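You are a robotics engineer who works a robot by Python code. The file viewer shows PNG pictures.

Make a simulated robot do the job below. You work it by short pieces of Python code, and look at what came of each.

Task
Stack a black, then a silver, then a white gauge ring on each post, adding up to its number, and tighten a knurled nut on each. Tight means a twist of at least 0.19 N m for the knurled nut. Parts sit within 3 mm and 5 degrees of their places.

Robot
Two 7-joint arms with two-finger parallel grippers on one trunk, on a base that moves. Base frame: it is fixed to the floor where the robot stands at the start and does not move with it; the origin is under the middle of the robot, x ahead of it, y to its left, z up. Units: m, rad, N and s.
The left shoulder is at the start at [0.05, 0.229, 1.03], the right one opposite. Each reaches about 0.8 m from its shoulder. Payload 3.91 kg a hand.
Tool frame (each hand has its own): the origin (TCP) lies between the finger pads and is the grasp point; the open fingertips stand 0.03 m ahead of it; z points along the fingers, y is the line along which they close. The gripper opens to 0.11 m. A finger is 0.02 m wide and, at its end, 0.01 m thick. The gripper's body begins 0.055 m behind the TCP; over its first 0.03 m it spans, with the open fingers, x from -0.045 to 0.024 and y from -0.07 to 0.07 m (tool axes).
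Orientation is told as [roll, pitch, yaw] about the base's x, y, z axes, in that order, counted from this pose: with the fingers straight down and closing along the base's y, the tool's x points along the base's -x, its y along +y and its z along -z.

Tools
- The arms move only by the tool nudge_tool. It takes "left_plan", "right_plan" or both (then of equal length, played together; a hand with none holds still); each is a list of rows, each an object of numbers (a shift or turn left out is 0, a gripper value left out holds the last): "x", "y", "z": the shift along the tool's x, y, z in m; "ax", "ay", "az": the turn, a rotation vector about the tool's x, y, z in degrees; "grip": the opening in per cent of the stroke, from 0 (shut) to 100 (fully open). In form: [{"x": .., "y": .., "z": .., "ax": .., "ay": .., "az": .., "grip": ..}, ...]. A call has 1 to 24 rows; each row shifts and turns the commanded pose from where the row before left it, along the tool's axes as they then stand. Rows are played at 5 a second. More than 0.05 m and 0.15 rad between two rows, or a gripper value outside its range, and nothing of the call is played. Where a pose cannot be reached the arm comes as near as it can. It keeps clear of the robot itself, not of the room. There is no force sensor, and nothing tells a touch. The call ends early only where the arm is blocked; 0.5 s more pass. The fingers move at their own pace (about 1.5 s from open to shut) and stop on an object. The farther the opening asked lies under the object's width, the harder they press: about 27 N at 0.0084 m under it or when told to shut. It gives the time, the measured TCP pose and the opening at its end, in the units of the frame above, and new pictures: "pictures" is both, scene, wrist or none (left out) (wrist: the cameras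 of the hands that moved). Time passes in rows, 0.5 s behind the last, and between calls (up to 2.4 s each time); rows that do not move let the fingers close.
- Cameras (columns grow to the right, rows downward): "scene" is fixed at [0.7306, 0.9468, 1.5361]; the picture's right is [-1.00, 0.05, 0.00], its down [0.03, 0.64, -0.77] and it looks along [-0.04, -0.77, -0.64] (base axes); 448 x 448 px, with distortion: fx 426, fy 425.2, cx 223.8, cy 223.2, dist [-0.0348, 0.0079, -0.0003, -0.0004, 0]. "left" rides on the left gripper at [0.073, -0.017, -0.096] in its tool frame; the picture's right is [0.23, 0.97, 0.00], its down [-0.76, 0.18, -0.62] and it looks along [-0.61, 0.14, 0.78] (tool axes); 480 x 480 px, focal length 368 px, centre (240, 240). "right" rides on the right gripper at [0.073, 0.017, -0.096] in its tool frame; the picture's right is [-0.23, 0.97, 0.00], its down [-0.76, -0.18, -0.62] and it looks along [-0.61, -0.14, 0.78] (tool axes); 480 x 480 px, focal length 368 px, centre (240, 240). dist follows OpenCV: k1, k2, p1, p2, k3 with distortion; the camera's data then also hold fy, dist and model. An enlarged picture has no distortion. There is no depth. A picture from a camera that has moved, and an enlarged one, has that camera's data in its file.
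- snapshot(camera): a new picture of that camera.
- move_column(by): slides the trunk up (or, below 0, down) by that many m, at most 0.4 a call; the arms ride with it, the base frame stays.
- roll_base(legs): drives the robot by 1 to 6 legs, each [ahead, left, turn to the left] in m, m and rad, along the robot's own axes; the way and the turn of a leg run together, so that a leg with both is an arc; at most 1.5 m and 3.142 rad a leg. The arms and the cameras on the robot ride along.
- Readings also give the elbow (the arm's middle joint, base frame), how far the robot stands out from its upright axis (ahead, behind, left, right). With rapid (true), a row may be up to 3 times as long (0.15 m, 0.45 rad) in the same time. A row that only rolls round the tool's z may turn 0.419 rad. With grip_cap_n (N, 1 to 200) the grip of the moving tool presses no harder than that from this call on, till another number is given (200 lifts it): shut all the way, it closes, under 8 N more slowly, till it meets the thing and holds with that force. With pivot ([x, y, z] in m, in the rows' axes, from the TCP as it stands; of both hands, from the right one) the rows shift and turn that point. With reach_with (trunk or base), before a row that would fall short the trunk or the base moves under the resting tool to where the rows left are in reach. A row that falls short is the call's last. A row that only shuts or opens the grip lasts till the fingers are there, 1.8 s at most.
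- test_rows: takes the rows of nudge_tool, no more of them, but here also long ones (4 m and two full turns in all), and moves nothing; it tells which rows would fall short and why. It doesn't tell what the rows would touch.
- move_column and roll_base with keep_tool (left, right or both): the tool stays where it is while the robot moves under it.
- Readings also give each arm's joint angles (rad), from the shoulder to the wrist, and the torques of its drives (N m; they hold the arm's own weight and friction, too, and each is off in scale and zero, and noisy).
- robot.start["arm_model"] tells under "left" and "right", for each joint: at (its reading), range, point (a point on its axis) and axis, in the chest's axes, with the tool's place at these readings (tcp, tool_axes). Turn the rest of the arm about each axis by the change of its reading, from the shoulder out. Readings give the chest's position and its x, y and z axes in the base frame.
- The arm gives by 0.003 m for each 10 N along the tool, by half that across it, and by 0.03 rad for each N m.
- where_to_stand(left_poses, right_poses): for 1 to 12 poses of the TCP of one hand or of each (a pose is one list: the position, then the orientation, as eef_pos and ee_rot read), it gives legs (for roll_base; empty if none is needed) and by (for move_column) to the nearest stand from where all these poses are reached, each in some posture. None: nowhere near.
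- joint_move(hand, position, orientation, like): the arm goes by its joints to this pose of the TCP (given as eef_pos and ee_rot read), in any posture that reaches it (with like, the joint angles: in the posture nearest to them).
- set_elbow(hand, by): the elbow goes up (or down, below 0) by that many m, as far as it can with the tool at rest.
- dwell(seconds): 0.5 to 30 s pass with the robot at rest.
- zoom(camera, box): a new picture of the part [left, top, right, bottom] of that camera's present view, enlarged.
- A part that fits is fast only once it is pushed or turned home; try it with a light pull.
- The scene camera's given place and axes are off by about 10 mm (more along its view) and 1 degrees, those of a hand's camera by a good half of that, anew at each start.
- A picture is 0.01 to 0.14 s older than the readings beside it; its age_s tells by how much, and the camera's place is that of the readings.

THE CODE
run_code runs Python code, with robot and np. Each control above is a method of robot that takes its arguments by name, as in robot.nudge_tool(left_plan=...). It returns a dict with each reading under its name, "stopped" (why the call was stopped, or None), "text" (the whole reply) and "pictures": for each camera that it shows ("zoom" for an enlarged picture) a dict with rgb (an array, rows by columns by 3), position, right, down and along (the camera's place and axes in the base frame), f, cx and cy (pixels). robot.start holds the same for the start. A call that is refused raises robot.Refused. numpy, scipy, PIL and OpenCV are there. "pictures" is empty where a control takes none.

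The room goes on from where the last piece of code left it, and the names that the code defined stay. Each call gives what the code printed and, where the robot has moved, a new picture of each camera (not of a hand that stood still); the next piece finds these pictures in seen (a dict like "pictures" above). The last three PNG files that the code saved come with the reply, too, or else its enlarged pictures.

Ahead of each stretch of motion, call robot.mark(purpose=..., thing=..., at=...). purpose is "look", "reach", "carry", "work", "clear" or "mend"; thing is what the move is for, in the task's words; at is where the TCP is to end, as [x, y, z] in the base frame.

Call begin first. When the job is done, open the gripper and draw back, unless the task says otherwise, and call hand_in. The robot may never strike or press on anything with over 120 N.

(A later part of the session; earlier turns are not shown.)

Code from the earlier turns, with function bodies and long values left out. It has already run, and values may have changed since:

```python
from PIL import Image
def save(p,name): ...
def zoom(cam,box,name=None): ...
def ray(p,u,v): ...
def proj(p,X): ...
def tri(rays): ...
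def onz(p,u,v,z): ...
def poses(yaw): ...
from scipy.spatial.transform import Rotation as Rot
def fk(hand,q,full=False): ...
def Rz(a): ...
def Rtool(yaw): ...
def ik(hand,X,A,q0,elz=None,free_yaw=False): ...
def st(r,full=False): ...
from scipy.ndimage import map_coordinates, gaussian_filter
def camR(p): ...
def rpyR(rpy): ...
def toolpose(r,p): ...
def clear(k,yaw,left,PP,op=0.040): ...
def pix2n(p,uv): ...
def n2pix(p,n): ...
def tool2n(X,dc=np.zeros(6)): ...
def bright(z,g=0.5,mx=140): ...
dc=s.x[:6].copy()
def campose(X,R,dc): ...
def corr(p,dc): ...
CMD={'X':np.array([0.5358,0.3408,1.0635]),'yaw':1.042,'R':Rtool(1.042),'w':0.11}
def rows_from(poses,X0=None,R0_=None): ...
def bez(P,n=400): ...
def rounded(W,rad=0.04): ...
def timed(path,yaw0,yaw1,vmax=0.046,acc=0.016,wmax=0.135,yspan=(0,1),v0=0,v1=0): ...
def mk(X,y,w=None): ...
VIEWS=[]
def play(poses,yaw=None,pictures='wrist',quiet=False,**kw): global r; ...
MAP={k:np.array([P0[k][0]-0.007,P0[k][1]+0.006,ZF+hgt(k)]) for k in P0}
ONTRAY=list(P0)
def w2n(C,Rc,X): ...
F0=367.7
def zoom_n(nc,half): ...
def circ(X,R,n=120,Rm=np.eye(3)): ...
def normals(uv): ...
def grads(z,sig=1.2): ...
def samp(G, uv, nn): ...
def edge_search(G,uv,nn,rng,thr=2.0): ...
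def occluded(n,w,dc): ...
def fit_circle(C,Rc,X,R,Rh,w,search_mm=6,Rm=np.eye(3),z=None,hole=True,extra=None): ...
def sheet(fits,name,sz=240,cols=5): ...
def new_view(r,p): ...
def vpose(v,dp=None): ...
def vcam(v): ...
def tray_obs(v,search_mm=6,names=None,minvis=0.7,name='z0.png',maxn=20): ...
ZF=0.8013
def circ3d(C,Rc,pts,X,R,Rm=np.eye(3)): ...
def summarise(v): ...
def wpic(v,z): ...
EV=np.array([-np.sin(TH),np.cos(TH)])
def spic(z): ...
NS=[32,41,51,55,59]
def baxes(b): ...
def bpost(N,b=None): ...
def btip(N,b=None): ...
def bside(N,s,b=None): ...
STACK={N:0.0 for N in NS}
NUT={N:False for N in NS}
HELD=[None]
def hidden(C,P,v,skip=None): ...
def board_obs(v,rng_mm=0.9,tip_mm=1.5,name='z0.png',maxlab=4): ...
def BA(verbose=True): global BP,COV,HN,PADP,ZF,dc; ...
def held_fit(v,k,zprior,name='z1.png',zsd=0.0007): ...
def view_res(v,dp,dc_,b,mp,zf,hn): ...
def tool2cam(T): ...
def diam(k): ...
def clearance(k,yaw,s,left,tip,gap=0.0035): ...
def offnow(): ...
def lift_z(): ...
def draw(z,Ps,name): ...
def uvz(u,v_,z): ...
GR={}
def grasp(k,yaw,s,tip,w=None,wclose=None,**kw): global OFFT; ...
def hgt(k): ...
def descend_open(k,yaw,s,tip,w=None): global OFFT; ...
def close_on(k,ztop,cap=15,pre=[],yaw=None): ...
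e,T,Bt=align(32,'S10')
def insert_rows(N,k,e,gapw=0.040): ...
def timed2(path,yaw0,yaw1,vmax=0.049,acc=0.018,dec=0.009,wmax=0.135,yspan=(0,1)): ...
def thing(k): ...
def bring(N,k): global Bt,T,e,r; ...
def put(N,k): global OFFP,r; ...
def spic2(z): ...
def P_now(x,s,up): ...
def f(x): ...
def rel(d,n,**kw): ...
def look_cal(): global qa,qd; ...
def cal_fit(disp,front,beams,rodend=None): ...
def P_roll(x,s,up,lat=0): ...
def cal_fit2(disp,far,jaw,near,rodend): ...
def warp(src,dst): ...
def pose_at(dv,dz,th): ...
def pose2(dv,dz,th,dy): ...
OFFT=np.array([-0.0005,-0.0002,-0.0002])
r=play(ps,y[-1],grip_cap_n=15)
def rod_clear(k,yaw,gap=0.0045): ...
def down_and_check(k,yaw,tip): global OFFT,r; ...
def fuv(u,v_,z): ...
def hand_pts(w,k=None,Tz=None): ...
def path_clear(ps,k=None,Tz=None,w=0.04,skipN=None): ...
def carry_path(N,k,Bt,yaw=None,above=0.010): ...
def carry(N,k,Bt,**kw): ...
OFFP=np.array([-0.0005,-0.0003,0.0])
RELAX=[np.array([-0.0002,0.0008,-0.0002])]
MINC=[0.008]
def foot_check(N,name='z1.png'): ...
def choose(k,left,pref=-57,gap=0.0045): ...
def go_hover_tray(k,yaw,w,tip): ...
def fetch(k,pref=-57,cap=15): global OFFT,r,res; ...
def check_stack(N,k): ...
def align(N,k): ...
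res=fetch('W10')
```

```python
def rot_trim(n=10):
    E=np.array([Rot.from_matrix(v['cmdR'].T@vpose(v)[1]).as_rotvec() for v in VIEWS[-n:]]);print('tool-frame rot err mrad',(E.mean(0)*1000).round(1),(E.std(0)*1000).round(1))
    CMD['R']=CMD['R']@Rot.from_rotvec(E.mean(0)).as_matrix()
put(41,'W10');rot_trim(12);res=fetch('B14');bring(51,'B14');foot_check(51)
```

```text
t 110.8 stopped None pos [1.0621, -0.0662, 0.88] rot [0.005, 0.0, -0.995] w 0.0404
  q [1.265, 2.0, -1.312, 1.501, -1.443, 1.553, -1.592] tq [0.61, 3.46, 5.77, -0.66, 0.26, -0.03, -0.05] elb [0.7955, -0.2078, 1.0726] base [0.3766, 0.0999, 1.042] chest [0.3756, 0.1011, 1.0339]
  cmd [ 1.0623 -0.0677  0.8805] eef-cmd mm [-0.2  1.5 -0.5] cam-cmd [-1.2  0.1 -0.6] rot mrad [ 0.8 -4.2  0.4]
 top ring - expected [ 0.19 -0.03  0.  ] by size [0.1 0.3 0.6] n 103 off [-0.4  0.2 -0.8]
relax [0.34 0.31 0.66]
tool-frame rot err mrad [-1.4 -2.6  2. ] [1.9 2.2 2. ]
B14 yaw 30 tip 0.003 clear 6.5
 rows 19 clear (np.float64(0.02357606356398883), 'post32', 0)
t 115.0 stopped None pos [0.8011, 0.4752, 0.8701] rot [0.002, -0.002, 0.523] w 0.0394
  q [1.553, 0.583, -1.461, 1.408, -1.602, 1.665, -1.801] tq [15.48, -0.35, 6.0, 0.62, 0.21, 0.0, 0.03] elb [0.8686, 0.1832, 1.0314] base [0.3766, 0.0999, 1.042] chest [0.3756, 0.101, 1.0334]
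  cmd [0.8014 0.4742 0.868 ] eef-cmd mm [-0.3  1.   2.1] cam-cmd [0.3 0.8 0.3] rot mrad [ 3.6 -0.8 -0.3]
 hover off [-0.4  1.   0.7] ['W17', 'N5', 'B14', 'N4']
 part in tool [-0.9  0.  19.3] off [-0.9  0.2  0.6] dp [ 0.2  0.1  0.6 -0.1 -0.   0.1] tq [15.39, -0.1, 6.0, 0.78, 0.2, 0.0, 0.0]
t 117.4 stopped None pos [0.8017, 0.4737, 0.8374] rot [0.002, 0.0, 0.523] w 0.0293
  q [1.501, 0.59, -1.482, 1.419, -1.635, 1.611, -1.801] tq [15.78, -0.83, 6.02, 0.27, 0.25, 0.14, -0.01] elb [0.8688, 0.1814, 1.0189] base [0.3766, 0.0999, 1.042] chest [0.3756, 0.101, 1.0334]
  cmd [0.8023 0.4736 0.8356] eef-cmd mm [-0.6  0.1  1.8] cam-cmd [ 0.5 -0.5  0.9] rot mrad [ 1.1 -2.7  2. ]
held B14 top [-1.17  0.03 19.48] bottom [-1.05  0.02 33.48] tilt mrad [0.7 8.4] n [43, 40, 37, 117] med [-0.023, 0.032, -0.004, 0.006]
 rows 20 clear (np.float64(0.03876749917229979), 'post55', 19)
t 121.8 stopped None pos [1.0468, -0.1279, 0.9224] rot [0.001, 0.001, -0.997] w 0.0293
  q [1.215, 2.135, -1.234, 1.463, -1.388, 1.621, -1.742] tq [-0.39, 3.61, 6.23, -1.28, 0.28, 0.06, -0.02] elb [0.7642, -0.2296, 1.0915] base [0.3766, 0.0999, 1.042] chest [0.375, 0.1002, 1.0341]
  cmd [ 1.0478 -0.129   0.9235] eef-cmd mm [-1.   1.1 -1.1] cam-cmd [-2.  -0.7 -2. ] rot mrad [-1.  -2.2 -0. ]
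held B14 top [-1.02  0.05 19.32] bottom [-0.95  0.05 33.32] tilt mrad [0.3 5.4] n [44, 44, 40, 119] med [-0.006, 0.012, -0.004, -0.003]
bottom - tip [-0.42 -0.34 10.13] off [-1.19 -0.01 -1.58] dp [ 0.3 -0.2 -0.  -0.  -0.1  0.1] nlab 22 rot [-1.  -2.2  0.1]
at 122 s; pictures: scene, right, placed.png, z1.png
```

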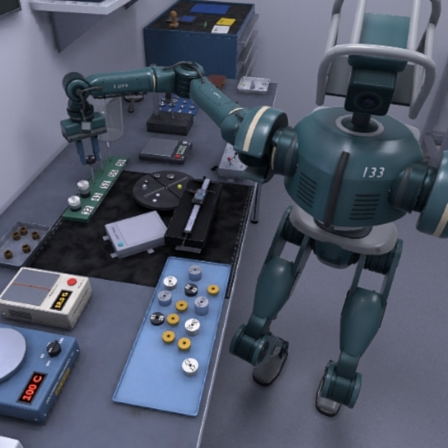

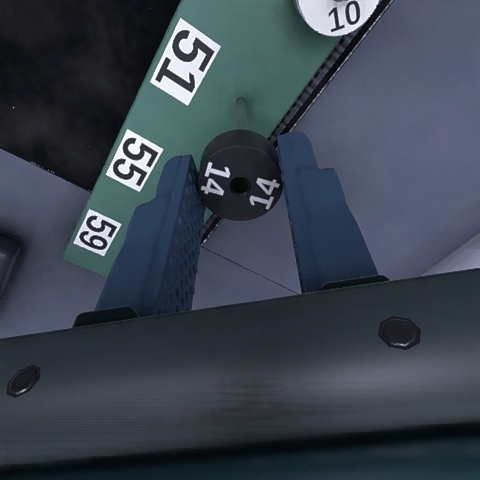

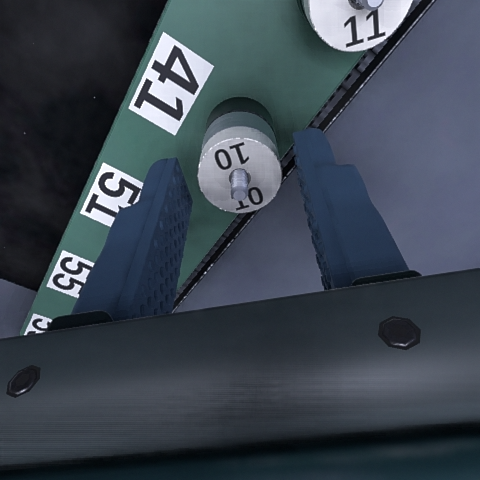

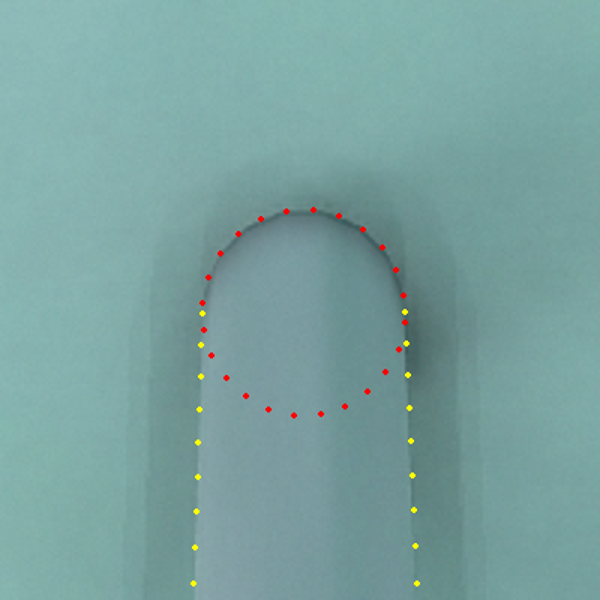

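```python
def put(N,k):
    global r,OFFP
    assert np.abs(e[:2]).max()<0.003
    oh=offnow();rel_=np.mean(RELAX[-4:],0)
    ps=insert_rows(N,k,e+rel_*[0.6,0.6,1]);c=path_clear(ps,w=0.04,skipN=N);print(' insert rows',len(ps),'clear',c);assert c[0]>0.008
    r=play(ps);assert not r['stopped'];check_stack(N,k)
    RELAX.append(offnow()-oh);OFFP=oh+0.6*np.mean(RELAX[-4:],0);print(' relax',(RELAX[-1]*1000).round(2))
put(51,'B14');res=fetch('S20');bring(51,'S20')
```

```text
insert rows 11 clear (np.float64(0.020865543404631308), 'post41', 8)
t 124.3 stopped None pos [1.0465, -0.1283, 0.849] rot [0.001, 0.003, -0.997] w 0.0402
  q [1.25, 2.121, -1.456, 1.492, -1.389, 1.424, -1.738] tq [-0.78, 3.24, 6.13, -1.07, 0.23, 0.08, 0.0] elb [0.7677, -0.2306, 1.082] base [0.3766, 0.0999, 1.042] chest [0.3753, 0.1006, 1.0317]
  cmd [ 1.0481 -0.1291  0.8507] eef-cmd mm [-1.6  0.8 -1.7] cam-cmd [-0.9  0.3 -2. ] rot mrad [ 0.7 -0.2  1.4]
 top ring - expected [-0.16  0.38  0.  ] by size [-0.2  0.4  0.1] n 99 off [-1.2  0.4 -1.6]
 relax [0.03 0.44 0.02]
S20 yaw -58 tip 0.007 clear 10.1
 rows 17 clear (np.float64(0.020866846291841032), 'post41', 0)
t 128.2 stopped None pos [0.812, 0.3243, 0.8824] rot [-0.004, 0.002, -1.015] w 0.0393
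  q [1.401, 1.04, -1.225, 1.981, -1.567, 1.784, -0.161] tq [10.71, 0.71, 5.99, 0.52, 0.24, -0.02, 0.05] elb [0.9081, 0.0468, 1.0085] base [0.3766, 0.0999, 1.042] chest [0.3764, 0.1004, 1.0297]
  cmd [0.8138 0.3238 0.8809] eef-cmd mm [-1.8  0.5  1.5] cam-cmd [-1.1  0.  -0.2] rot mrad [-1.7  4.7 -3.3]
 hover off [-0.6  0.8  0.2] ['N2', 'S20', 'B10', 'B13', 'S25']
 part in tool [ 0.1  0.5 17.4] off [-1.   0.2  0.7] dp [ 0.3  0.4 -0.5 -0.   0.   0. ] tq [10.58, 0.67, 5.66, 0.76, 0.13, -0.05, -0.04]
t 130.5 stopped None pos [0.8123, 0.3238, 0.841] rot [0.001, 0.001, -1.013] w 0.0292
  q [1.319, 1.051, -1.265, 1.997, -1.651, 1.7, -0.168] tq [11.08, 0.53, 5.82, 0.62, 0.28, 0.02, -0.01] elb [0.9055, 0.0389, 0.993] base [0.3766, 0.0999, 1.042] chest [0.3764, 0.1003, 1.0297]
  cmd [0.8139 0.3233 0.8396] eef-cmd mm [-1.6  0.5  1.4] cam-cmd [-0.9 -0.2  0.5] rot mrad [-0.4  0.3 -1.6]
held S20 top [-0.6  -0.04 17.16] bottom [-0.75 -0.12 37.16] tilt mrad [ 4.1 -7.6] n [43, 44, 20, 109] med [-0.005, 0.004, -0.007, -0.002]
 rows 18 clear (np.float64(0.025940217178263593), 'rod', 0)
t 134.6 stopped None pos [1.0477, -0.1288, 0.9279] rot [0.003, 0.0, -0.997] w 0.0292
  q [1.201, 2.136, -1.208, 1.456, -1.379, 1.635, -1.745] tq [-1.3, 3.84, 6.63, -1.24, 0.31, 0.15, -0.04] elb [0.7641, -0.2267, 1.0932] base [0.3766, 0.0999, 1.042] chest [0.3749, 0.1005, 1.0327]
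  cmd [ 1.0485 -0.1291  0.9272] eef-cmd mm [-0.8  0.3  0.7] cam-cmd [-2.7  0.5 -0.6] rot mrad [ 2.1 -3.5 -2.1]
held S20 top [-0.3   0.06 16.69] bottom [-0.26  0.07 36.69] tilt mrad [-0.6  1.9] n [44, 44, 40, 118] med [-0.002, 0.004, -0.002, -0.004]
bottom - tip [-0.9   0.32 11.24] off [-1.97  0.13 -0.78] dp [-0.2 -0.3 -0.8  0.1 -0.   0.8] nlab 22 rot [ 2.2 -3.5 -1.2]
at 135 s; pictures: scene, right, placed.png, z1.png
```

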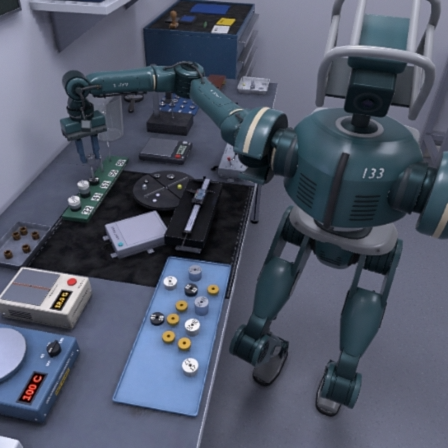

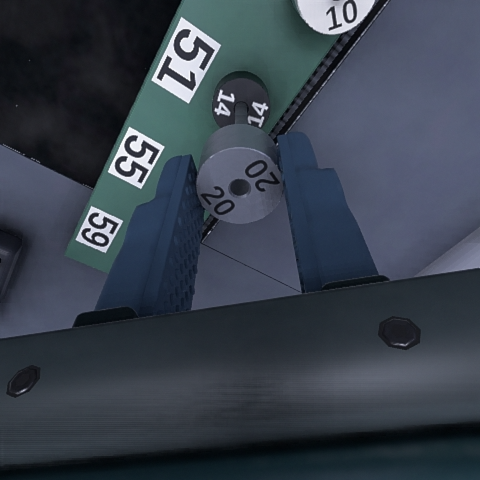

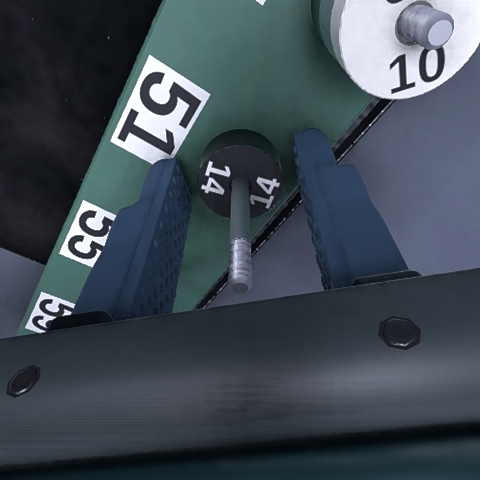

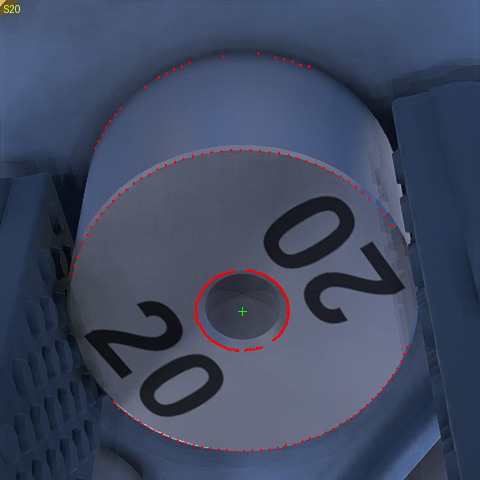

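```python
put(51,'S20');res=fetch('W17');bring(51,'W17')
```

```text
insert rows 10 clear (np.float64(0.02314652174345906), 'post41', 6)
t 136.8 stopped None pos [1.0492, -0.1299, 0.8657] rot [0.003, 0.0, -0.997] w 0.0403
  q [1.264, 2.124, -1.415, 1.485, -1.4, 1.475, -1.74] tq [-1.19, 2.98, 6.07, -1.09, 0.26, 0.13, 0.02] elb [0.7663, -0.2304, 1.0834] base [0.3766, 0.0999, 1.042] chest [0.3756, 0.101, 1.0332]
  cmd [ 1.0493 -0.1299  0.8672] eef-cmd mm [-0.1 -0.  -1.5] cam-cmd [-1.8  0.1 -2.4] rot mrad [ 1.9 -1.3  0.2]
 top ring - expected [0.22 0.07 0.  ] by size [0.1 0.3 0.4] n 90 off [-1.3  0.2 -1.3]
 relax [ 0.72  0.08 -0.53]
W17 yaw -44 tip 0.003 clear 6.0
 rows 21 clear (np.float64(0.02307417467349033), 'post41', 0)
t 141.4 stopped None pos [0.7573, 0.4958, 0.8686] rot [0.007, 0.002, -0.77] w 0.0388
  q [1.578, 0.48, -1.492, 1.4, -1.583, 1.649, -0.41] tq [15.48, -0.32, 5.98, 0.41, 0.15, -0.04, 0.05] elb [0.8513, 0.2148, 1.0352] base [0.3766, 0.0999, 1.042] chest [0.3763, 0.1015, 1.0301]
  cmd [0.7573 0.4945 0.868 ] eef-cmd mm [0.  1.3 0.6] cam-cmd [-1.6 -0.4  1. ] rot mrad [ 3.8 -2.4 -3.4]
 hover off [-0.9  0.3  1.6] ['W17', 'N5', 'N4']
 part in tool [ 0.3 -0.4 15.4] off [-0.5  0.4  0.7] dp [ 0.6 -0.4  0.3 -0.  -0.   0. ] tq [15.67, -0.66, 5.97, 0.56, 0.17, 0.0, 0.05]
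t 143.8 stopped None pos [0.7561, 0.4955, 0.8352] rot [0.007, 0.002, -0.77] w 0.0292
  q [1.524, 0.483, -1.515, 1.403, -1.621, 1.592, -0.41] tq [15.9, -0.67, 6.04, 0.47, 0.26, 0.05, -0.01] elb [0.8497, 0.2111, 1.0188] base [0.3766, 0.0999, 1.042] chest [0.3763, 0.1014, 1.0301]
  cmd [0.7573 0.4943 0.8346] eef-cmd mm [-1.2  1.2  0.6] cam-cmd [-1.1  0.5  0.1] rot mrad [ 2.6 -2.5 -3.4]
held W17 top [ 0.16  0.1  14.76] bottom [ 0.15  0.03 31.76] tilt mrad [ 3.9 -1. ] n [44, 44, 41, 103] med [0.004, -0.003, -0.003, -0.014]
 rows 21 clear (np.float64(0.03717343965537052), 'post55', 20)
t 148.3 stopped None pos [1.0487, -0.1289, 0.9206] rot [0.0, 0.0, -0.996] w 0.0292
  q [1.237, 2.126, -1.243, 1.454, -1.403, 1.632, -1.74] tq [-0.31, 3.32, 6.31, -0.67, 0.28, 0.05, 0.05] elb [0.7611, -0.2275, 1.0909] base [0.3766, 0.0999, 1.042] chest [0.3748, 0.1007, 1.0352]
  cmd [ 1.0496 -0.13    0.9209] eef-cmd mm [-0.9  1.1 -0.3] cam-cmd [-1.  -0.7 -1. ] rot mrad [-2.9 -1.2 -4.1]
held W17 top [ 0.19  0.1  14.81] bottom [ 0.21  0.03 31.81] tilt mrad [3.9 0.9] n [42, 40, 41, 110] med [0.004, -0.001, 0.001, -0.009]
bottom - tip [ 0.49 -0.45 10.27] off [-1.24 -0.01 -0.42] dp [-0.3 -0.2  0.2 -0.1  0.1  0.2] nlab 22 rot [-3.  -1.1 -3.9]
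at 148 s; pictures: scene, right, placed.png, z1.png
```

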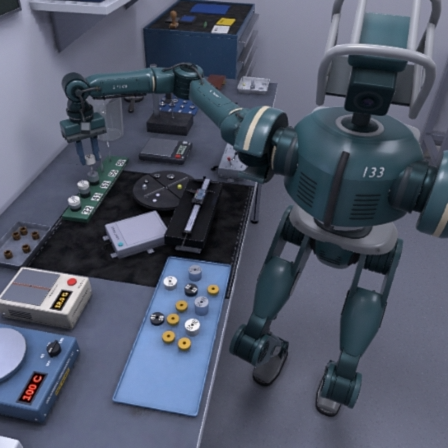

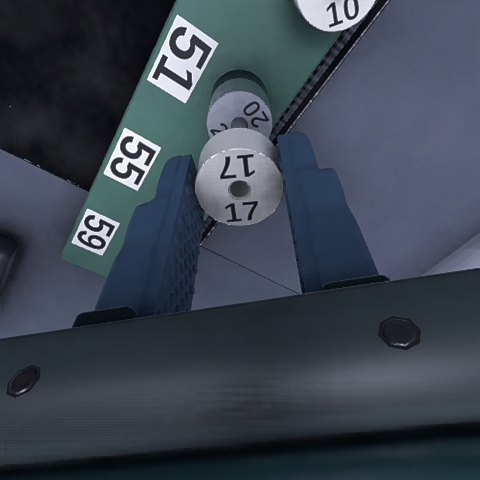

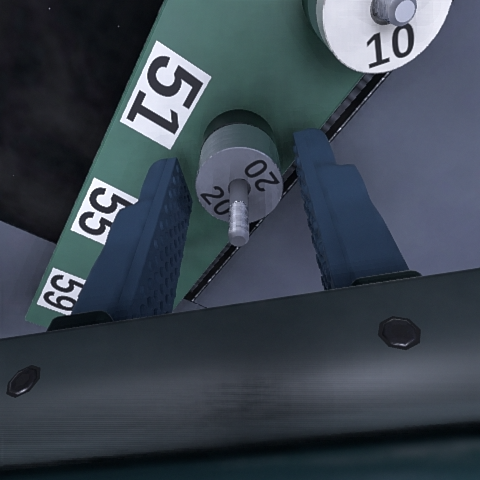

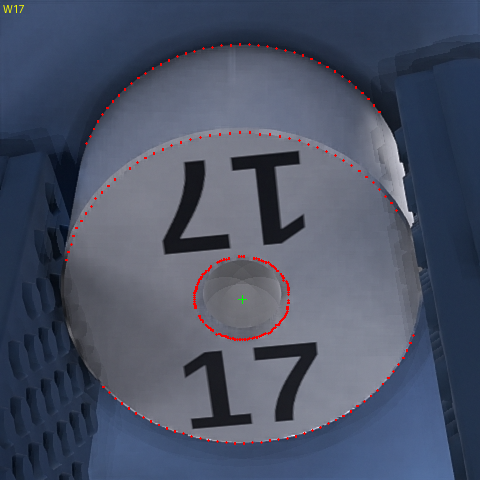

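```python
put(51,'W17');res=fetch('B10');bring(55,'B10');foot_check(55)
```

```text
insert rows 9 clear (np.float64(0.02293291445124148), 'post41', 6)
t 150.4 stopped None pos [1.0463, -0.1304, 0.8808] rot [0.0, 0.0, -0.998] w 0.0405
  q [1.255, 2.129, -1.374, 1.485, -1.4, 1.515, -1.735] tq [-1.45, 2.88, 6.33, -1.17, 0.24, 0.15, -0.03] elb [0.7611, -0.23, 1.0848] base [0.3766, 0.0999, 1.042] chest [0.3748, 0.1007, 1.0352]
  cmd [ 1.0489 -0.1298  0.8818] eef-cmd mm [-2.6 -0.6 -1. ] cam-cmd [-2.8 -0.6 -2.2] rot mrad [ 0.5 -2.1 -5.2]
 top ring - expected [-0.28 -0.08  0.  ] by size [-0.5  0.4  0.8] n 97 off [-2.2 -0.2 -1.7]
 relax [-0.98 -0.21 -1.3 ]
B10 yaw -28 tip 0.003 clear 6.7
 rows 18 clear (np.float64(0.02290595149407927), 'post41', 0)
t 154.4 stopped None pos [0.8276, 0.3756, 0.871] rot [0.001, -0.002, -0.495] w 0.0391
  q [1.45, 0.904, -1.332, 1.775, -1.616, 1.728, -0.752] tq [12.52, 0.19, 6.12, 0.78, 0.19, 0.03, 0.05] elb [0.9028, 0.0884, 1.0164] base [0.3766, 0.0999, 1.042] chest [0.3769, 0.1007, 1.0348]
  cmd [0.8275 0.3746 0.8709] eef-cmd mm [0.1 1.  0.1] cam-cmd [-0.8  0.2 -1.5] rot mrad [ 0.1 -1.1 -4.2]
 hover off [-0.3  0.9 -0.1] ['N3', 'N2', 'B10', 'W16']
 part in tool [ 0.5  0.  23.4] off [-0.1  0.4  0.5] dp [ 0.2  0.2  0.1 -0.  -0.1 -0.2] tq [12.37, -0.18, 5.95, 0.52, 0.13, -0.05, -0.03]
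t 157.0 stopped None pos [0.8269, 0.3751, 0.8363] rot [0.001, -0.002, -0.495] w 0.0289
  q [1.388, 0.911, -1.358, 1.778, -1.669, 1.66, -0.757] tq [12.89, 0.1, 6.15, 0.69, 0.23, 0.03, -0.01] elb [0.9037, 0.0825, 1.0006] base [0.3766, 0.0999, 1.042] chest [0.3769, 0.1007, 1.0348]
  cmd [0.8273 0.3742 0.8358] eef-cmd mm [-0.4  0.9  0.5] cam-cmd [-0.1 -0.4 -0.1] rot mrad [-0.7 -3.3 -4. ]
held B10 top [ 0.27  0.07 22.96] bottom [ 0.33  0.1  32.96] tilt mrad [-3.5  6.1] n [46, 36, 39, 113] med [-0.002, 0.018, -0.005, -0.007]
 rows 19 clear (np.float64(0.03745024188843849), 'post59', 18)
t 161.2 stopped None pos [1.0324, -0.1919, 0.9251] rot [0.005, 0.001, -0.994] w 0.0289
  q [1.304, 2.222, -1.293, 1.393, -1.419, 1.656, -1.909] tq [-2.27, 3.09, 6.09, -0.56, 0.27, 0.04, -0.01] elb [0.7367, -0.2465, 1.0829] base [0.3766, 0.0999, 1.042] chest [0.3746, 0.1011, 1.0336]
  cmd [ 1.0351 -0.1924  0.9259] eef-cmd mm [-2.7  0.5 -0.8] cam-cmd [-2.8 -2.1 -2. ] rot mrad [ 2.7 -3.4  2.1]
held B10 top [ 0.27  0.05 23.04] bottom [ 0.32  0.06 33.04] tilt mrad [-0.6  5.4] n [45, 45, 40, 113] med [-0.002, 0.011, -0.007, -0.003]
bottom - tip [-0.59 -0.62  9.03] off [-1.97 -0.69 -1.54] dp [ 0.7  0.1 -0.1  0.  -0.2 -0.3] nlab 16 rot [ 2.7 -3.6  1.8]
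at 161 s; pictures: scene, right, placed.png, z1.png
```

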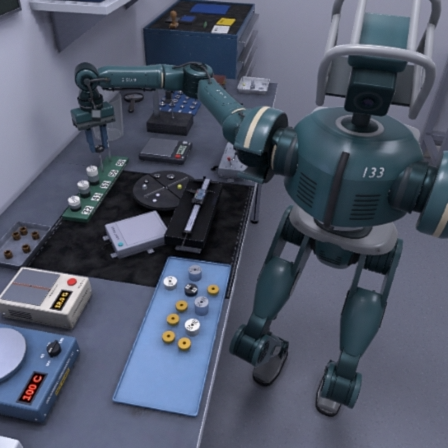

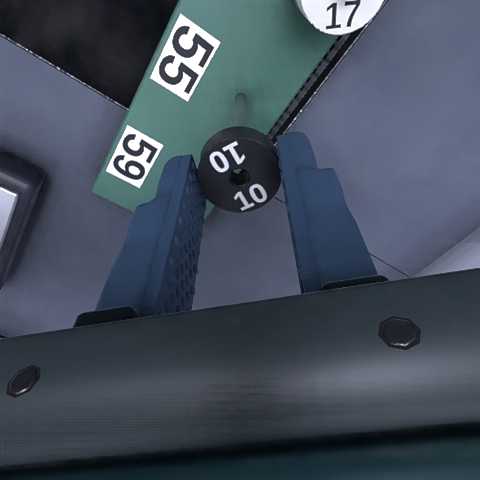

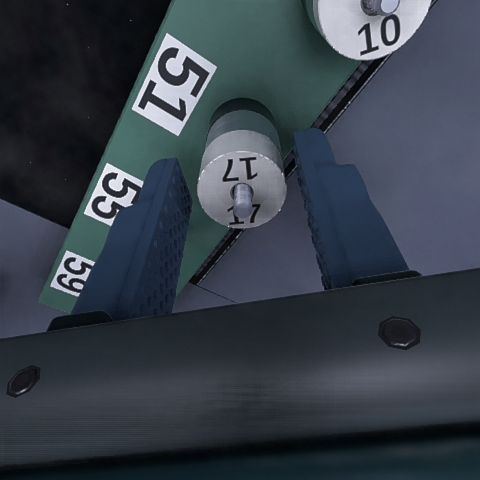

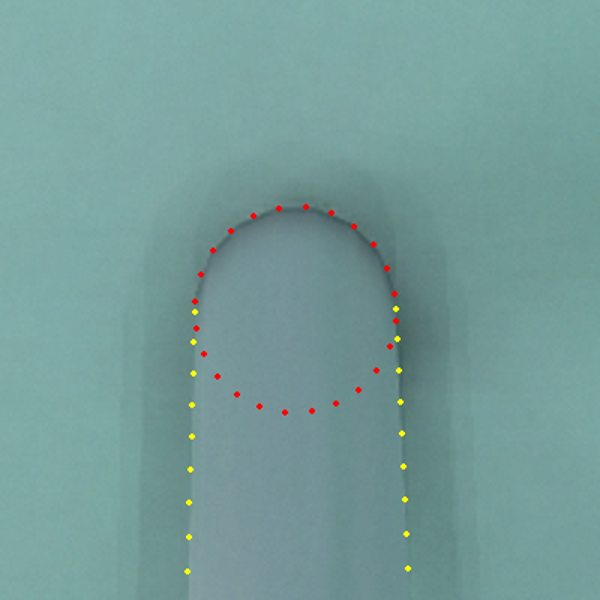

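```python
put(55,'B10');MINC=[0.010];res=fetch('S25')
```

```text
insert rows 11 clear (np.float64(0.019135301366292008), 'post59', 9)
t 163.9 stopped None pos [1.0338, -0.1907, 0.8495] rot [0.005, 0.001, -0.994] w 0.0396
  q [1.375, 2.211, -1.529, 1.426, -1.435, 1.47, -1.899] tq [-2.23, 2.18, 5.85, -1.0, 0.27, 0.04, -0.03] elb [0.7367, -0.2464, 1.0652] base [0.3766, 0.0999, 1.042] chest [0.3757, 0.1012, 1.0323]
  cmd [ 1.0356 -0.1919  0.8503] eef-cmd mm [-1.8  1.2 -0.8] cam-cmd [-1.1  0.9 -2.2] rot mrad [ 4.7 -3.6  2.2]
 top ring - expected [0.17 0.42 0.  ] by size [0.1 0.7 0.5] n 96 off [-1.5  0.8 -1.6]
 relax [ 0.5   1.54 -0.01]
S25 yaw -58 tip 0.011000000000000001 clear 9.9
 rows 18 clear (np.float64(0.01772536784404912), 'stand', 17)
t 168.0 stopped None pos [0.7465, 0.2513, 0.8764] rot [0.004, 0.004, -1.014] w 0.0396
  q [1.278, 1.164, -1.119, 2.365, -1.527, 1.777, 0.089] tq [8.56, 0.53, 4.68, -0.32, 0.23, 0.04, 0.0] elb [0.9062, 0.0053, 1.0046] base [0.3766, 0.0999, 1.042] chest [0.3769, 0.1011, 1.0357]
  cmd [0.7471 0.2502 0.8758] eef-cmd mm [-0.6  1.1  0.6] cam-cmd [-0.6 -0.7  0.1] rot mrad [ 2.5 -3.9  0.2]
 hover off [-1.4  0.8  0.4] ['S25', 'B13', 'W16']
 part in tool [-0.2  0.1 15.6] off [-1.2  0.7 -0. ] dp [ 0.2  0.3  0.1  0.  -0.1 -0.1] tq [8.96, 1.21, 5.11, 0.22, 0.3, 0.13, -0.01]
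t 170.4 stopped None pos [0.7464, 0.2506, 0.8441] rot [0.005, 0.005, -1.013] w 0.0295
  q [1.197, 1.18, -1.164, 2.37, -1.632, 1.709, 0.068] tq [8.44, 1.28, 4.67, 0.45, 0.2, 0.04, 0.01] elb [0.9044, -0.0037, 0.993] base [0.3766, 0.0999, 1.042] chest [0.3769, 0.101, 1.0357]
  cmd [0.748  0.2499 0.8434] eef-cmd mm [-1.6  0.7  0.7] cam-cmd [-1.   0.3 -0.2] rot mrad [ 5.3 -2.7  1.1]
held S25 top [ 0.26  0.19 14.75] bottom [ 0.54  0.21 39.74] tilt mrad [-0.9 11.3] n [38, 43, 27, 104] med [0.004, -0.021, 0.016, 0.004]
at 170 s; pictures: scene, right, placed.png, z1.png
```

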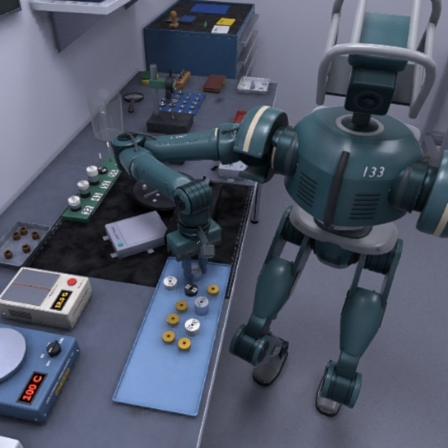

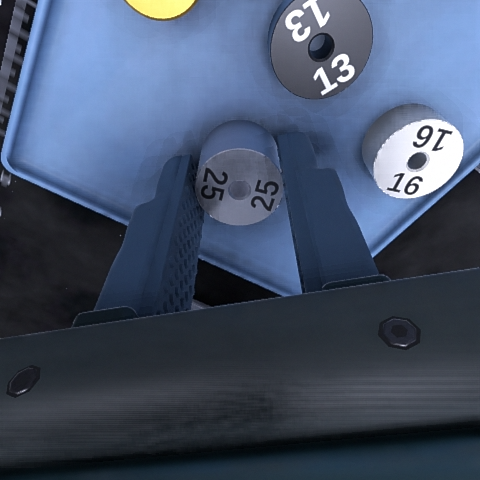

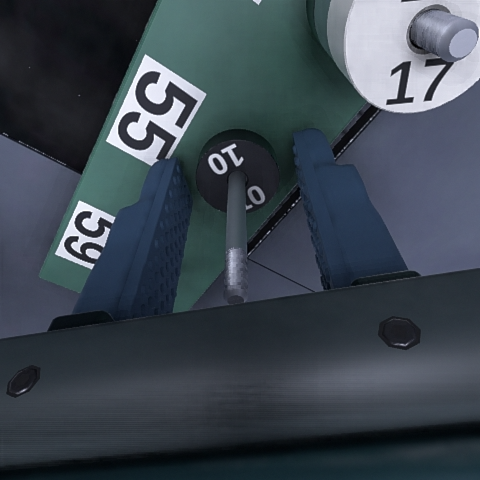

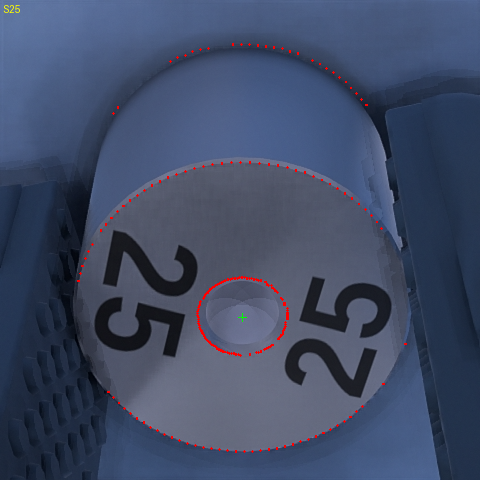

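```python
E=np.array([Rot.from_matrix(v['cmdR'].T@vpose(v)[1]).as_rotvec() for v in VIEWS[-26:]]);print((E*1000).round(1).T)
rot_trim(14);bring(55,'S25')
```

```text
[[-0.1 -6.1 -4.1 -2.6 -1.3  0.4 -1.3 -0.3  4.8  3.4  0.5 -4.2 -2.6 -4.2 -3.  -3.6  0.7 -1.1 -0.4 -1.  -0.9 -4.5 -5.5 -4.5 -4.9 -5.1]
 [-3.2 -2.6 -1.7 -2.4 -1.7 -2.9 -2.1  0.2  1.   2.6 -0.2 -0.1  1.1  0.6  0.1  0.  -3.1 -1.3 -1.1 -3.3 -3.2  0.3  1.9  0.2  2.9  3. ]
 [ 2.9 -0.3 -0.4  0.   0.3 -2.  -0.1 -0.9  2.9  2.3  1.6  1.2  0.5  3.5  3.4  3.4  4.   4.5  4.5  4.4  4.  -1.8 -2.3 -0.6 -1.  -1.1]]
tool-frame rot err mrad [-2.9 -0.1  1.8] [1.9 2.  2.6]
 rows 18 clear (np.float64(0.01603362574909338), 'rod', 3)
t 174.4 stopped None pos [1.0353, -0.192, 0.9333] rot [-0.004, 0.005, -0.996] w 0.0295
  q [1.211, 2.22, -1.255, 1.365, -1.361, 1.644, -1.922] tq [-2.36, 3.9, 6.35, -1.47, 0.27, 0.11, -0.04] elb [0.7409, -0.2387, 1.0983] base [0.3766, 0.0999, 1.042] chest [0.3768, 0.1012, 1.033]
  cmd [ 1.0357 -0.1921  0.934 ] eef-cmd mm [-0.4  0.1 -0.7] cam-cmd [ 0.6 -0.6  0.4] rot mrad [-0.9  5.4 -1.8]
held S25 top [-0.01  0.1  15.33] bottom [-0.01  0.03 40.33] tilt mrad [ 2.9 -0.2] n [45, 45, 37, 110] med [0.002, 0.001, -0.003, -0.003]
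bottom - tip [ 1.7  -0.27 10.21] off [-0.14 -0.15 -1.01] dp [-0.2  0.1 -0.9  0.2 -0.   0.5] nlab 16 rot [-0.7  5.4 -1.3]
at 174 s; pictures: scene, right, 520_zoom.png, 521_zoom.png, 522_zoom.png
```

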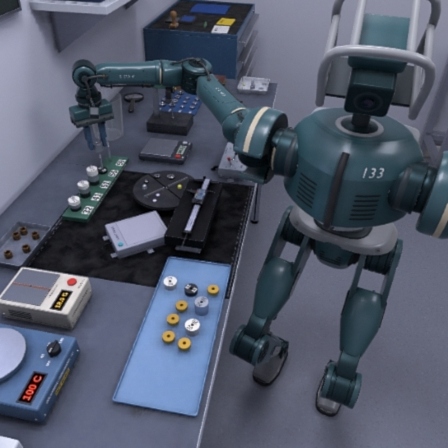

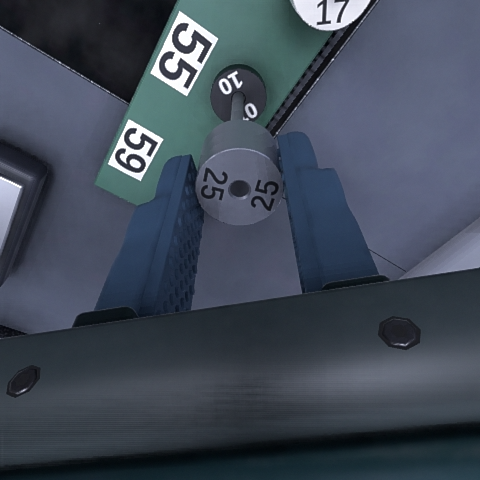

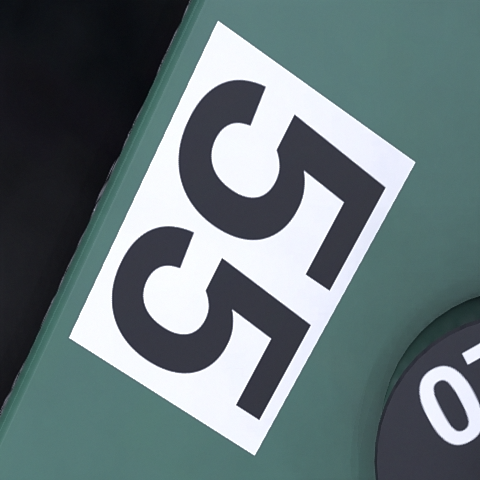

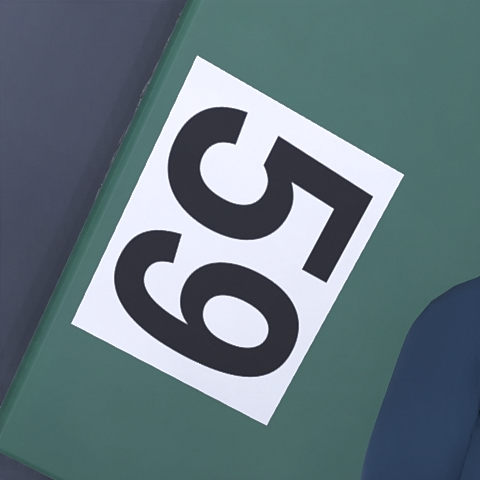

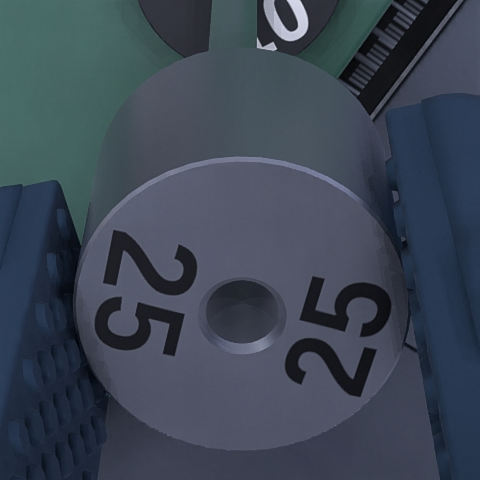

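```python
put(55,'S25');res=fetch('W20');bring(55,'W20')
```

```text
insert rows 11 clear (np.float64(0.02138009875728592), 'post51', 9)
t 177.0 stopped None pos [1.0339, -0.1925, 0.8669] rot [0.0, 0.003, -0.995] w 0.0404
  q [1.314, 2.217, -1.48, 1.419, -1.398, 1.482, -1.906] tq [-2.52, 2.26, 5.78, -1.18, 0.33, 0.14, -0.04] elb [0.7388, -0.2465, 1.0815] base [0.3766, 0.0999, 1.042] chest [0.3769, 0.1005, 1.036]
  cmd [ 1.034  -0.1922  0.8674] eef-cmd mm [-0.1 -0.3 -0.5] cam-cmd [-0.7 -1.3 -1.6] rot mrad [1.  1.8 0. ]
 top ring - expected [0.05 0.24 0.  ] by size [-0.   0.4  0.4] n 91 off [-0.  -0.4 -1.1]
 relax [ 0.1  -0.23 -0.11]
W20 yaw -66 tip 0.007 clear 6.3
 rows 20 clear (np.float64(0.02131817507591369), 'post51', 0)
t 181.4 stopped None pos [0.7522, 0.403, 0.8813] rot [-0.003, 0.003, -1.153] w 0.0397
  q [1.546, 0.744, -1.428, 1.815, -1.553, 1.693, 0.12] tq [13.12, -0.31, 6.17, 0.04, 0.17, -0.02, -0.03] elb [0.8899, 0.1377, 1.0329] base [0.3766, 0.0999, 1.042] chest [0.3768, 0.1008, 1.0358]
  cmd [0.7538 0.4026 0.8809] eef-cmd mm [-1.6  0.4  0.4] cam-cmd [-1.2  0.4  0.4] rot mrad [ 0.3  4.6 -1. ]
 hover off [-1.3  0.5  0.3] ['N5', 'W20', 'N4', 'N2', 'B13']
 part in tool [ 0.3 -0.2 16.6] off [-0.8  0.4 -0.2] dp [ 0.7 -0.2 -0.2  0.  -0.1 -0.4] tq [13.18, -0.64, 6.08, 0.76, 0.12, -0.05, 0.06]
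t 184.0 stopped None pos [0.7521, 0.4036, 0.8387] rot [-0.003, 0.003, -1.153] w 0.0289
  q [1.473, 0.749, -1.464, 1.822, -1.627, 1.621, 0.119] tq [13.38, -0.51, 6.13, 0.47, 0.22, 0.06, 0.0] elb [0.8877, 0.1331, 1.0136] base [0.3766, 0.0999, 1.042] chest [0.3768, 0.1007, 1.0358]
  cmd [0.7539 0.4027 0.8397] eef-cmd mm [-1.8  0.9 -1. ] cam-cmd [-0.9  0.1  0.1] rot mrad [ 1.1  5.8 -1.3]
held W20 top [ 0.55  0.17 15.66] bottom [ 0.05  0.14 35.65] tilt mrad [  1.6 -24.6] n [45, 37, 41, 66] med [-0.002, 0.022, 0.001, -0.02]
 rows 20 clear (np.float64(0.03881800804453824), 'post59', 19)
t 188.3 stopped None pos [1.0326, -0.1914, 0.9267] rot [-0.004, 0.004, -0.993] w 0.0289
  q [1.255, 2.224, -1.278, 1.384, -1.388, 1.649, -1.913] tq [-2.19, 3.93, 6.27, -0.72, 0.25, 0.01, 0.01] elb [0.7383, -0.2436, 1.0909] base [0.3766, 0.0999, 1.042] chest [0.3766, 0.1018, 1.0335]
  cmd [ 1.0337 -0.1923  0.9294] eef-cmd mm [-1.1  0.9 -2.7] cam-cmd [-2.4  0.4 -2.4] rot mrad [-0.6  4.9  1. ]
held W20 top [ 0.18  0.06 15.98] bottom [ 0.14  0.13 35.98] tilt mrad [-3.3 -1.8] n [44, 43, 41, 115] med [0.005, -0.009, 0.001, -0.012]
bottom - tip [-2.01  0.03  8.51] off [-1.86  0.11 -2.43] dp [-0.1 -0.5  0.1 -0.1  0.1  0.1] nlab 8 rot [-0.7  4.9  1.1]
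Traceback (most recent call last):
  File "code79", line 1, in <module>
    put(55,'S25');res=fetch('W20');bring(55,'W20')
                                   ~~~~~^^^^^^^^^^
  File "code41", line 5, in bring
    r=carry(N,k,Bt);assert not r['stopped'];e,T,Bt=align(N,k)
                                                   ~~~~~^^^^^
  File "code72", line 12, in align
    assert len(v['lab'])>=10
           ^^^^^^^^^^^^^^^^^
AssertionError
at 188 s; pictures: scene, right, placed.png, z1.png
```

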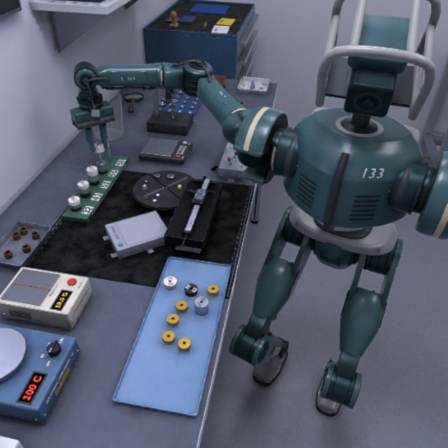

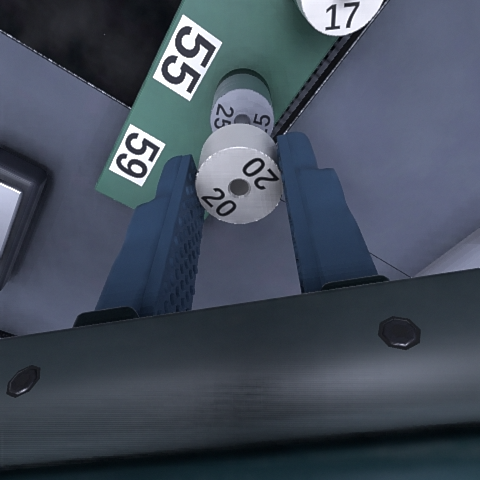

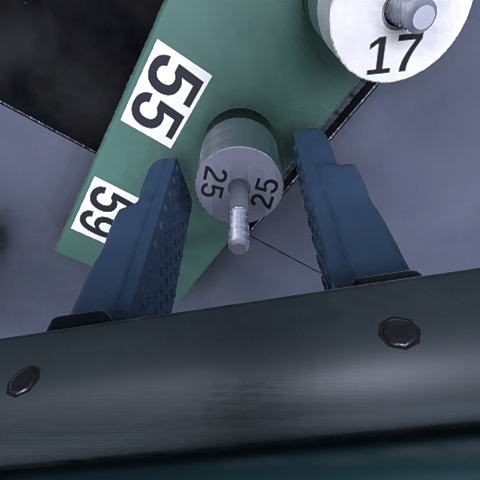

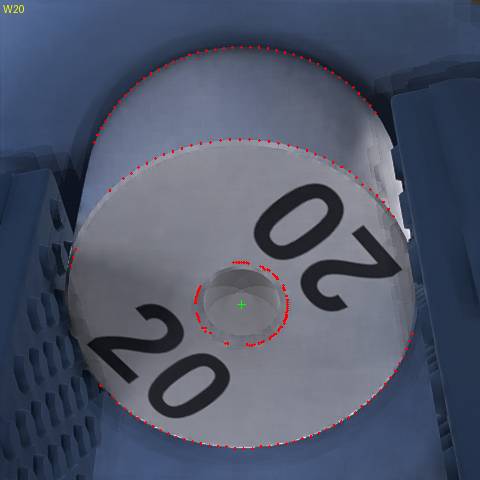

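```python
v=VIEWS[-1];print([(a,b) for a,b,_ in v['lab']][::2])
f1=board_obs(v,1.5,2,name='z0.png');print([(a,b) for a,b,_ in v['lab']][::2])
C,Rc=vcam(v)
z=f1[0][1]['z'];Ps=[]
for s_ in range(4):
    m,nrm,t,ht=bside(55,s_);Ps.append(np.array([m-t*ht,m+t*ht]))
draw(z,Ps,'z1.png')
```

```text
[(55, 2), (55, 3), (59, 2), (59, 3)]
[(55, 2), (55, 3), (59, 2), (59, 3)]
at 188 s; pictures: z0.png, z1.png
```

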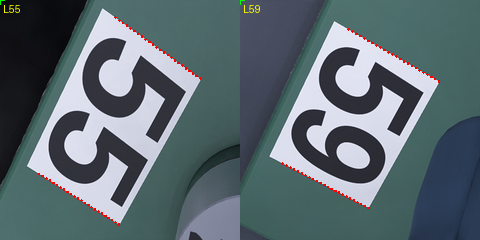

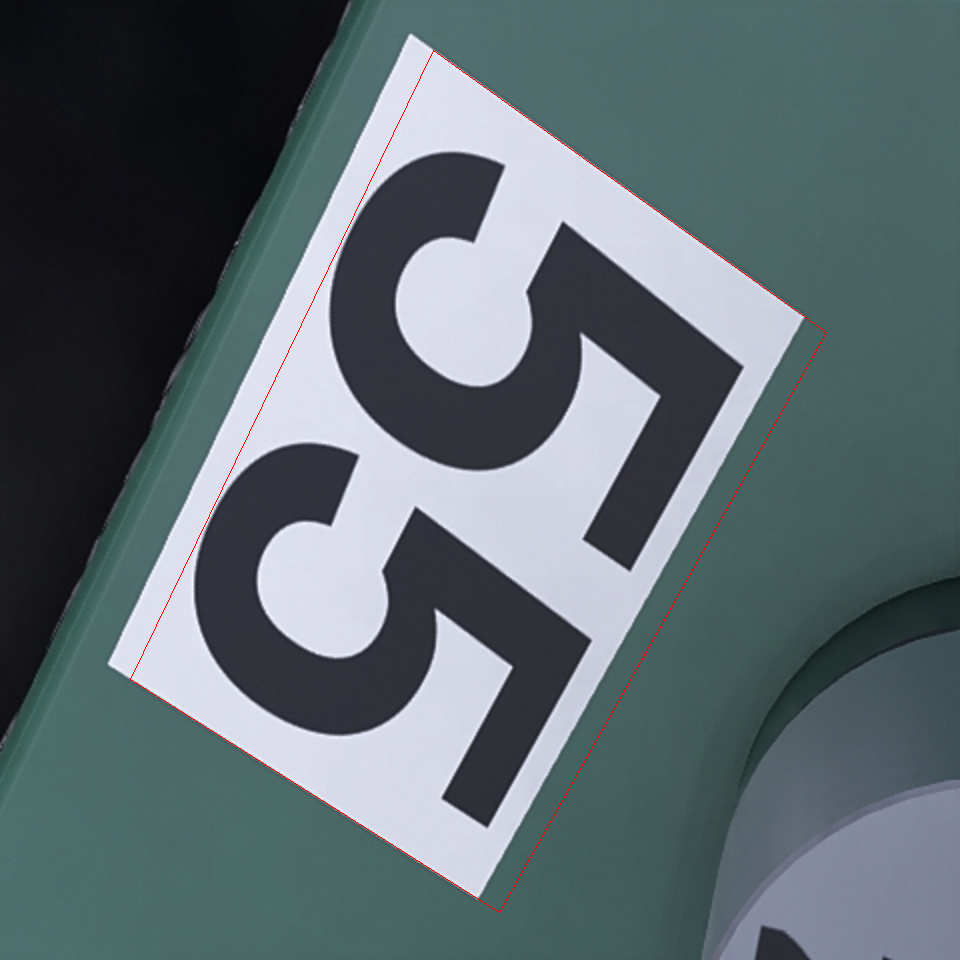

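```python
def coarse_board(v,rng=0.0035):
    C,Rc=vcam(v);best=None
    for N in sorted(NS,key=lambda N:np.linalg.norm(bpost(N)-C)):
        P_=np.vstack([bside(N,s_)[0]+np.linspace(-.009,.009,9)[:,None]*bside(N,s_)[2] for s_ in range(4)])
        if ((P_-C)@Rc[:,2]).min()<0.05: continue
        ok=~occluded(w2n(C,Rc,P_),v['w'],dc)&~hidden(C,P_,v)
        if best is None or ok.sum()>best[0]+3: best=(ok.sum(),N,P_[ok],np.repeat([bside(N,s_)[1] for s_ in range(4)],9,0)[ok])
    _,N,P_,nr=best;n=w2n(C,Rc,P_);z=zoom_n((n.min(0)+n.max(0))/2,(n.max(0)-n.min(0)).max()/2*F0+22)
    im=z['rgb'].astype(float);g=gaussian_filter((im[...,1]-im[...,0])/(im.mean(2)+20),1.5)
    sh=np.array([[a,b,0] for a in np.arange(-rng,rng,0.0002) for b in np.arange(-rng,rng,0.0002)])
    def at(Q):
        uv=n2pix(z,w2n(C,Rc,Q.reshape(-1,3)));return map_coordinates(g,[uv[:,1]-.5,uv[:,0]-.5],order=1,mode='nearest').reshape(Q.shape[:2])
    Q=P_[None]+sh[:,None];sc_=(at(Q+nr*0.0004)-at(Q-nr*0.0004)).mean(1);d=sh[sc_.argmax()]
    v['dp'][:3]-=d;return d
def see_board(v):
    coarse_board(v);board_obs(v,1.0,2,name=None);BA(False);f1=board_obs(v,0.9,1.2,name=None);BA(False);return f1
def align(N,k,v=None):
    v=v or new_view(r,r['pictures']['right']);see_board(v)
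    T,Bt,ff=held_fit(v,k,GR[k],name='z1.png')
    Xt,Rt=vpose(v);e=Xt+Rt@Bt-btip(N);print('bottom - tip',(e*1000).round(2),'off',(offnow()*1000).round(2),'dp',(v['dp']*1000).round(1),'nlab',len(v['lab']),'rot',(Rot.from_matrix(Rt@CMD['R'].T).as_rotvec()*1000).round(1))
    assert len({s_ for _,s_,_ in v['lab']})==4
    return e,T,Bt
def check_stack(N,k):
    v=new_view(r,r['pictures']['right']);HELD[0]=None;STACK[N]+=hgt(k);see_board(v)
    C,Rc=vcam(v);top=bpost(N)+[0,0,STACK[N]];f_=fit_circle(C,Rc,top,0.01485,0.00395,v['w'],2,hole=False)
    d=f_['X']-C;e1=C+d*(top[2]-C[2])/d[2]-top;print(' top ring - expected',(e1*1000).round(2),'by size',((f_['X']-top)*1000).round(1),'n',f_['n'],'off',(offnow()*1000).round(1))
    Image.fromarray(r['pictures']['right']['rgb'].astype(np.uint8)).save('placed.png')
    assert np.abs(e1).max()<0.0012 and f_['n']>60 and np.abs(offnow()).max()<0.0035
e,T,Bt=align(55,'W20',v)
```

```text
held W20 top [ 0.17  0.06 15.99] bottom [ 0.13  0.13 35.99] tilt mrad [-3.4 -1.8] n [44, 42, 41, 115] med [0.005, -0.006, 0.003, -0.013]
bottom - tip [-0.74 -0.25  8.52] off [-0.67 -0.15 -2.42] dp [ 1.1 -0.8  0.1 -0.2 -0.2  0.5] nlab 16 rot [-0.7  4.7  1.4]
at 188 s; pictures: z1.png
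```

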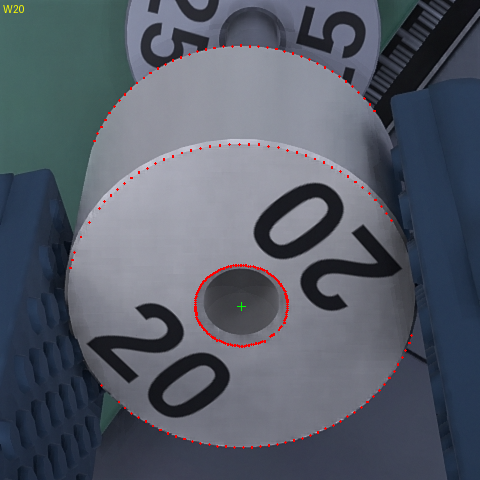

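```python
put(55,'W20');res=fetch('B13');bring(59,'B13');foot_check(59,'z2.png')
```

```text
insert rows 8 clear (np.float64(0.022810304864221337), 'post51', 5)
t 190.2 stopped None pos [1.0338, -0.1905, 0.8878] rot [-0.004, 0.004, -0.991] w 0.0403
  q [1.318, 2.217, -1.41, 1.408, -1.412, 1.557, -1.906] tq [-2.79, 2.74, 6.19, -0.88, 0.24, 0.11, 0.01] elb [0.7382, -0.2439, 1.0776] base [0.3766, 0.0999, 1.042] chest [0.3758, 0.1022, 1.0351]
  cmd [ 1.0343 -0.1922  0.8895] eef-cmd mm [-0.5  1.7 -1.7] cam-cmd [ 0.6 -0.3 -2.7] rot mrad [0.4 5.  2.8]
 top ring - expected [0.33 0.31 0.  ] by size [0.2 0.7 0.7] n 104 off [-0.1  0.4 -3. ]
 relax [ 0.55  0.52 -0.58]
B13 yaw -58 tip 0.003 clear 8.1
 rows 18 clear (np.float64(0.022854812837138715), 'post51', 0)
t 194.3 stopped None pos [0.7561, 0.2983, 0.8803] rot [-0.001, 0.006, -1.015] w 0.0393
  q [1.374, 1.04, -1.213, 2.194, -1.541, 1.775, 0.051] tq [9.84, 0.59, 5.31, 0.18, 0.24, -0.03, -0.02] elb [0.9089, 0.0446, 1.0056] base [0.3766, 0.0999, 1.042] chest [0.3763, 0.1003, 1.034]
  cmd [0.757  0.2971 0.8809] eef-cmd mm [-0.9  1.2 -0.6] cam-cmd [-0.4 -0.  -0.8] rot mrad [0.8 3.7 0.3]
 hover off [-0.9  0.3 -1.6] ['N2', 'N1', 'B13']
 part in tool [-0.5  0.4 20.2] off [-1.5  0.6 -1. ] dp [ 0.7 -0.8 -0.6 -0.1 -0.1  0.2] tq [9.75, 0.9, 5.48, 0.82, 0.18, -0.01, -0.01]
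t 196.7 stopped None pos [0.7545, 0.2993, 0.8372] rot [-0.001, 0.006, -1.015] w 0.0296
  q [1.321, 1.056, -1.306, 2.203, -1.641, 1.676, 0.038] tq [10.2, 0.43, 5.27, 0.52, 0.2, 0.09, 0.03] elb [0.9075, 0.0371, 0.9952] base [0.3766, 0.0999, 1.042] chest [0.3759, 0.102, 1.0311]
  cmd [0.757  0.2971 0.8371] eef-cmd mm [-2.5  2.2  0.1] cam-cmd [-1.8  0.6 -1.1] rot mrad [ 1.2  2.6 -3. ]
held B13 top [-0.6   0.02 20.18] bottom [-0.57  0.04 33.18] tilt mrad [-1.2  1.7] n [45, 44, 38, 113] med [-0.02, 0.023, -0.006, 0.006]
 rows 20 clear (np.float64(0.025504367409113504), 'stand', 0)
t 201.0 stopped None pos [1.0186, -0.2524, 0.9305] rot [-0.005, -0.002, -0.99] w 0.0296
  q [1.323, 2.281, -1.319, 1.281, -1.435, 1.677, -2.082] tq [-3.63, 3.18, 5.73, -0.41, 0.26, -0.02, -0.01] elb [0.7199, -0.2548, 1.086] base [0.3766, 0.0999, 1.042] chest [0.3758, 0.1005, 1.0354]
  cmd [ 1.0198 -0.254   0.9324] eef-cmd mm [-1.2  1.6 -1.9] cam-cmd [-0.3  1.5 -2.2] rot mrad [-3.9  2.5  2.5]
held B13 top [-0.49  0.04 20.03] bottom [-0.51  0.05 33.03] tilt mrad [-0.5 -1.5] n [45, 42, 41, 117] med [-0.0, 0.014, -0.008, -0.002]
bottom - tip [-0.34  0.6  11.15] off [-0.85  0.95 -1.66] dp [-0.1 -0.6  0.4 -0.2  0.1  0.1] nlab 8 rot [-4.1  2.6  2.6]
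at 201 s; pictures: scene, right, placed.png, z1.png, z2.png
```

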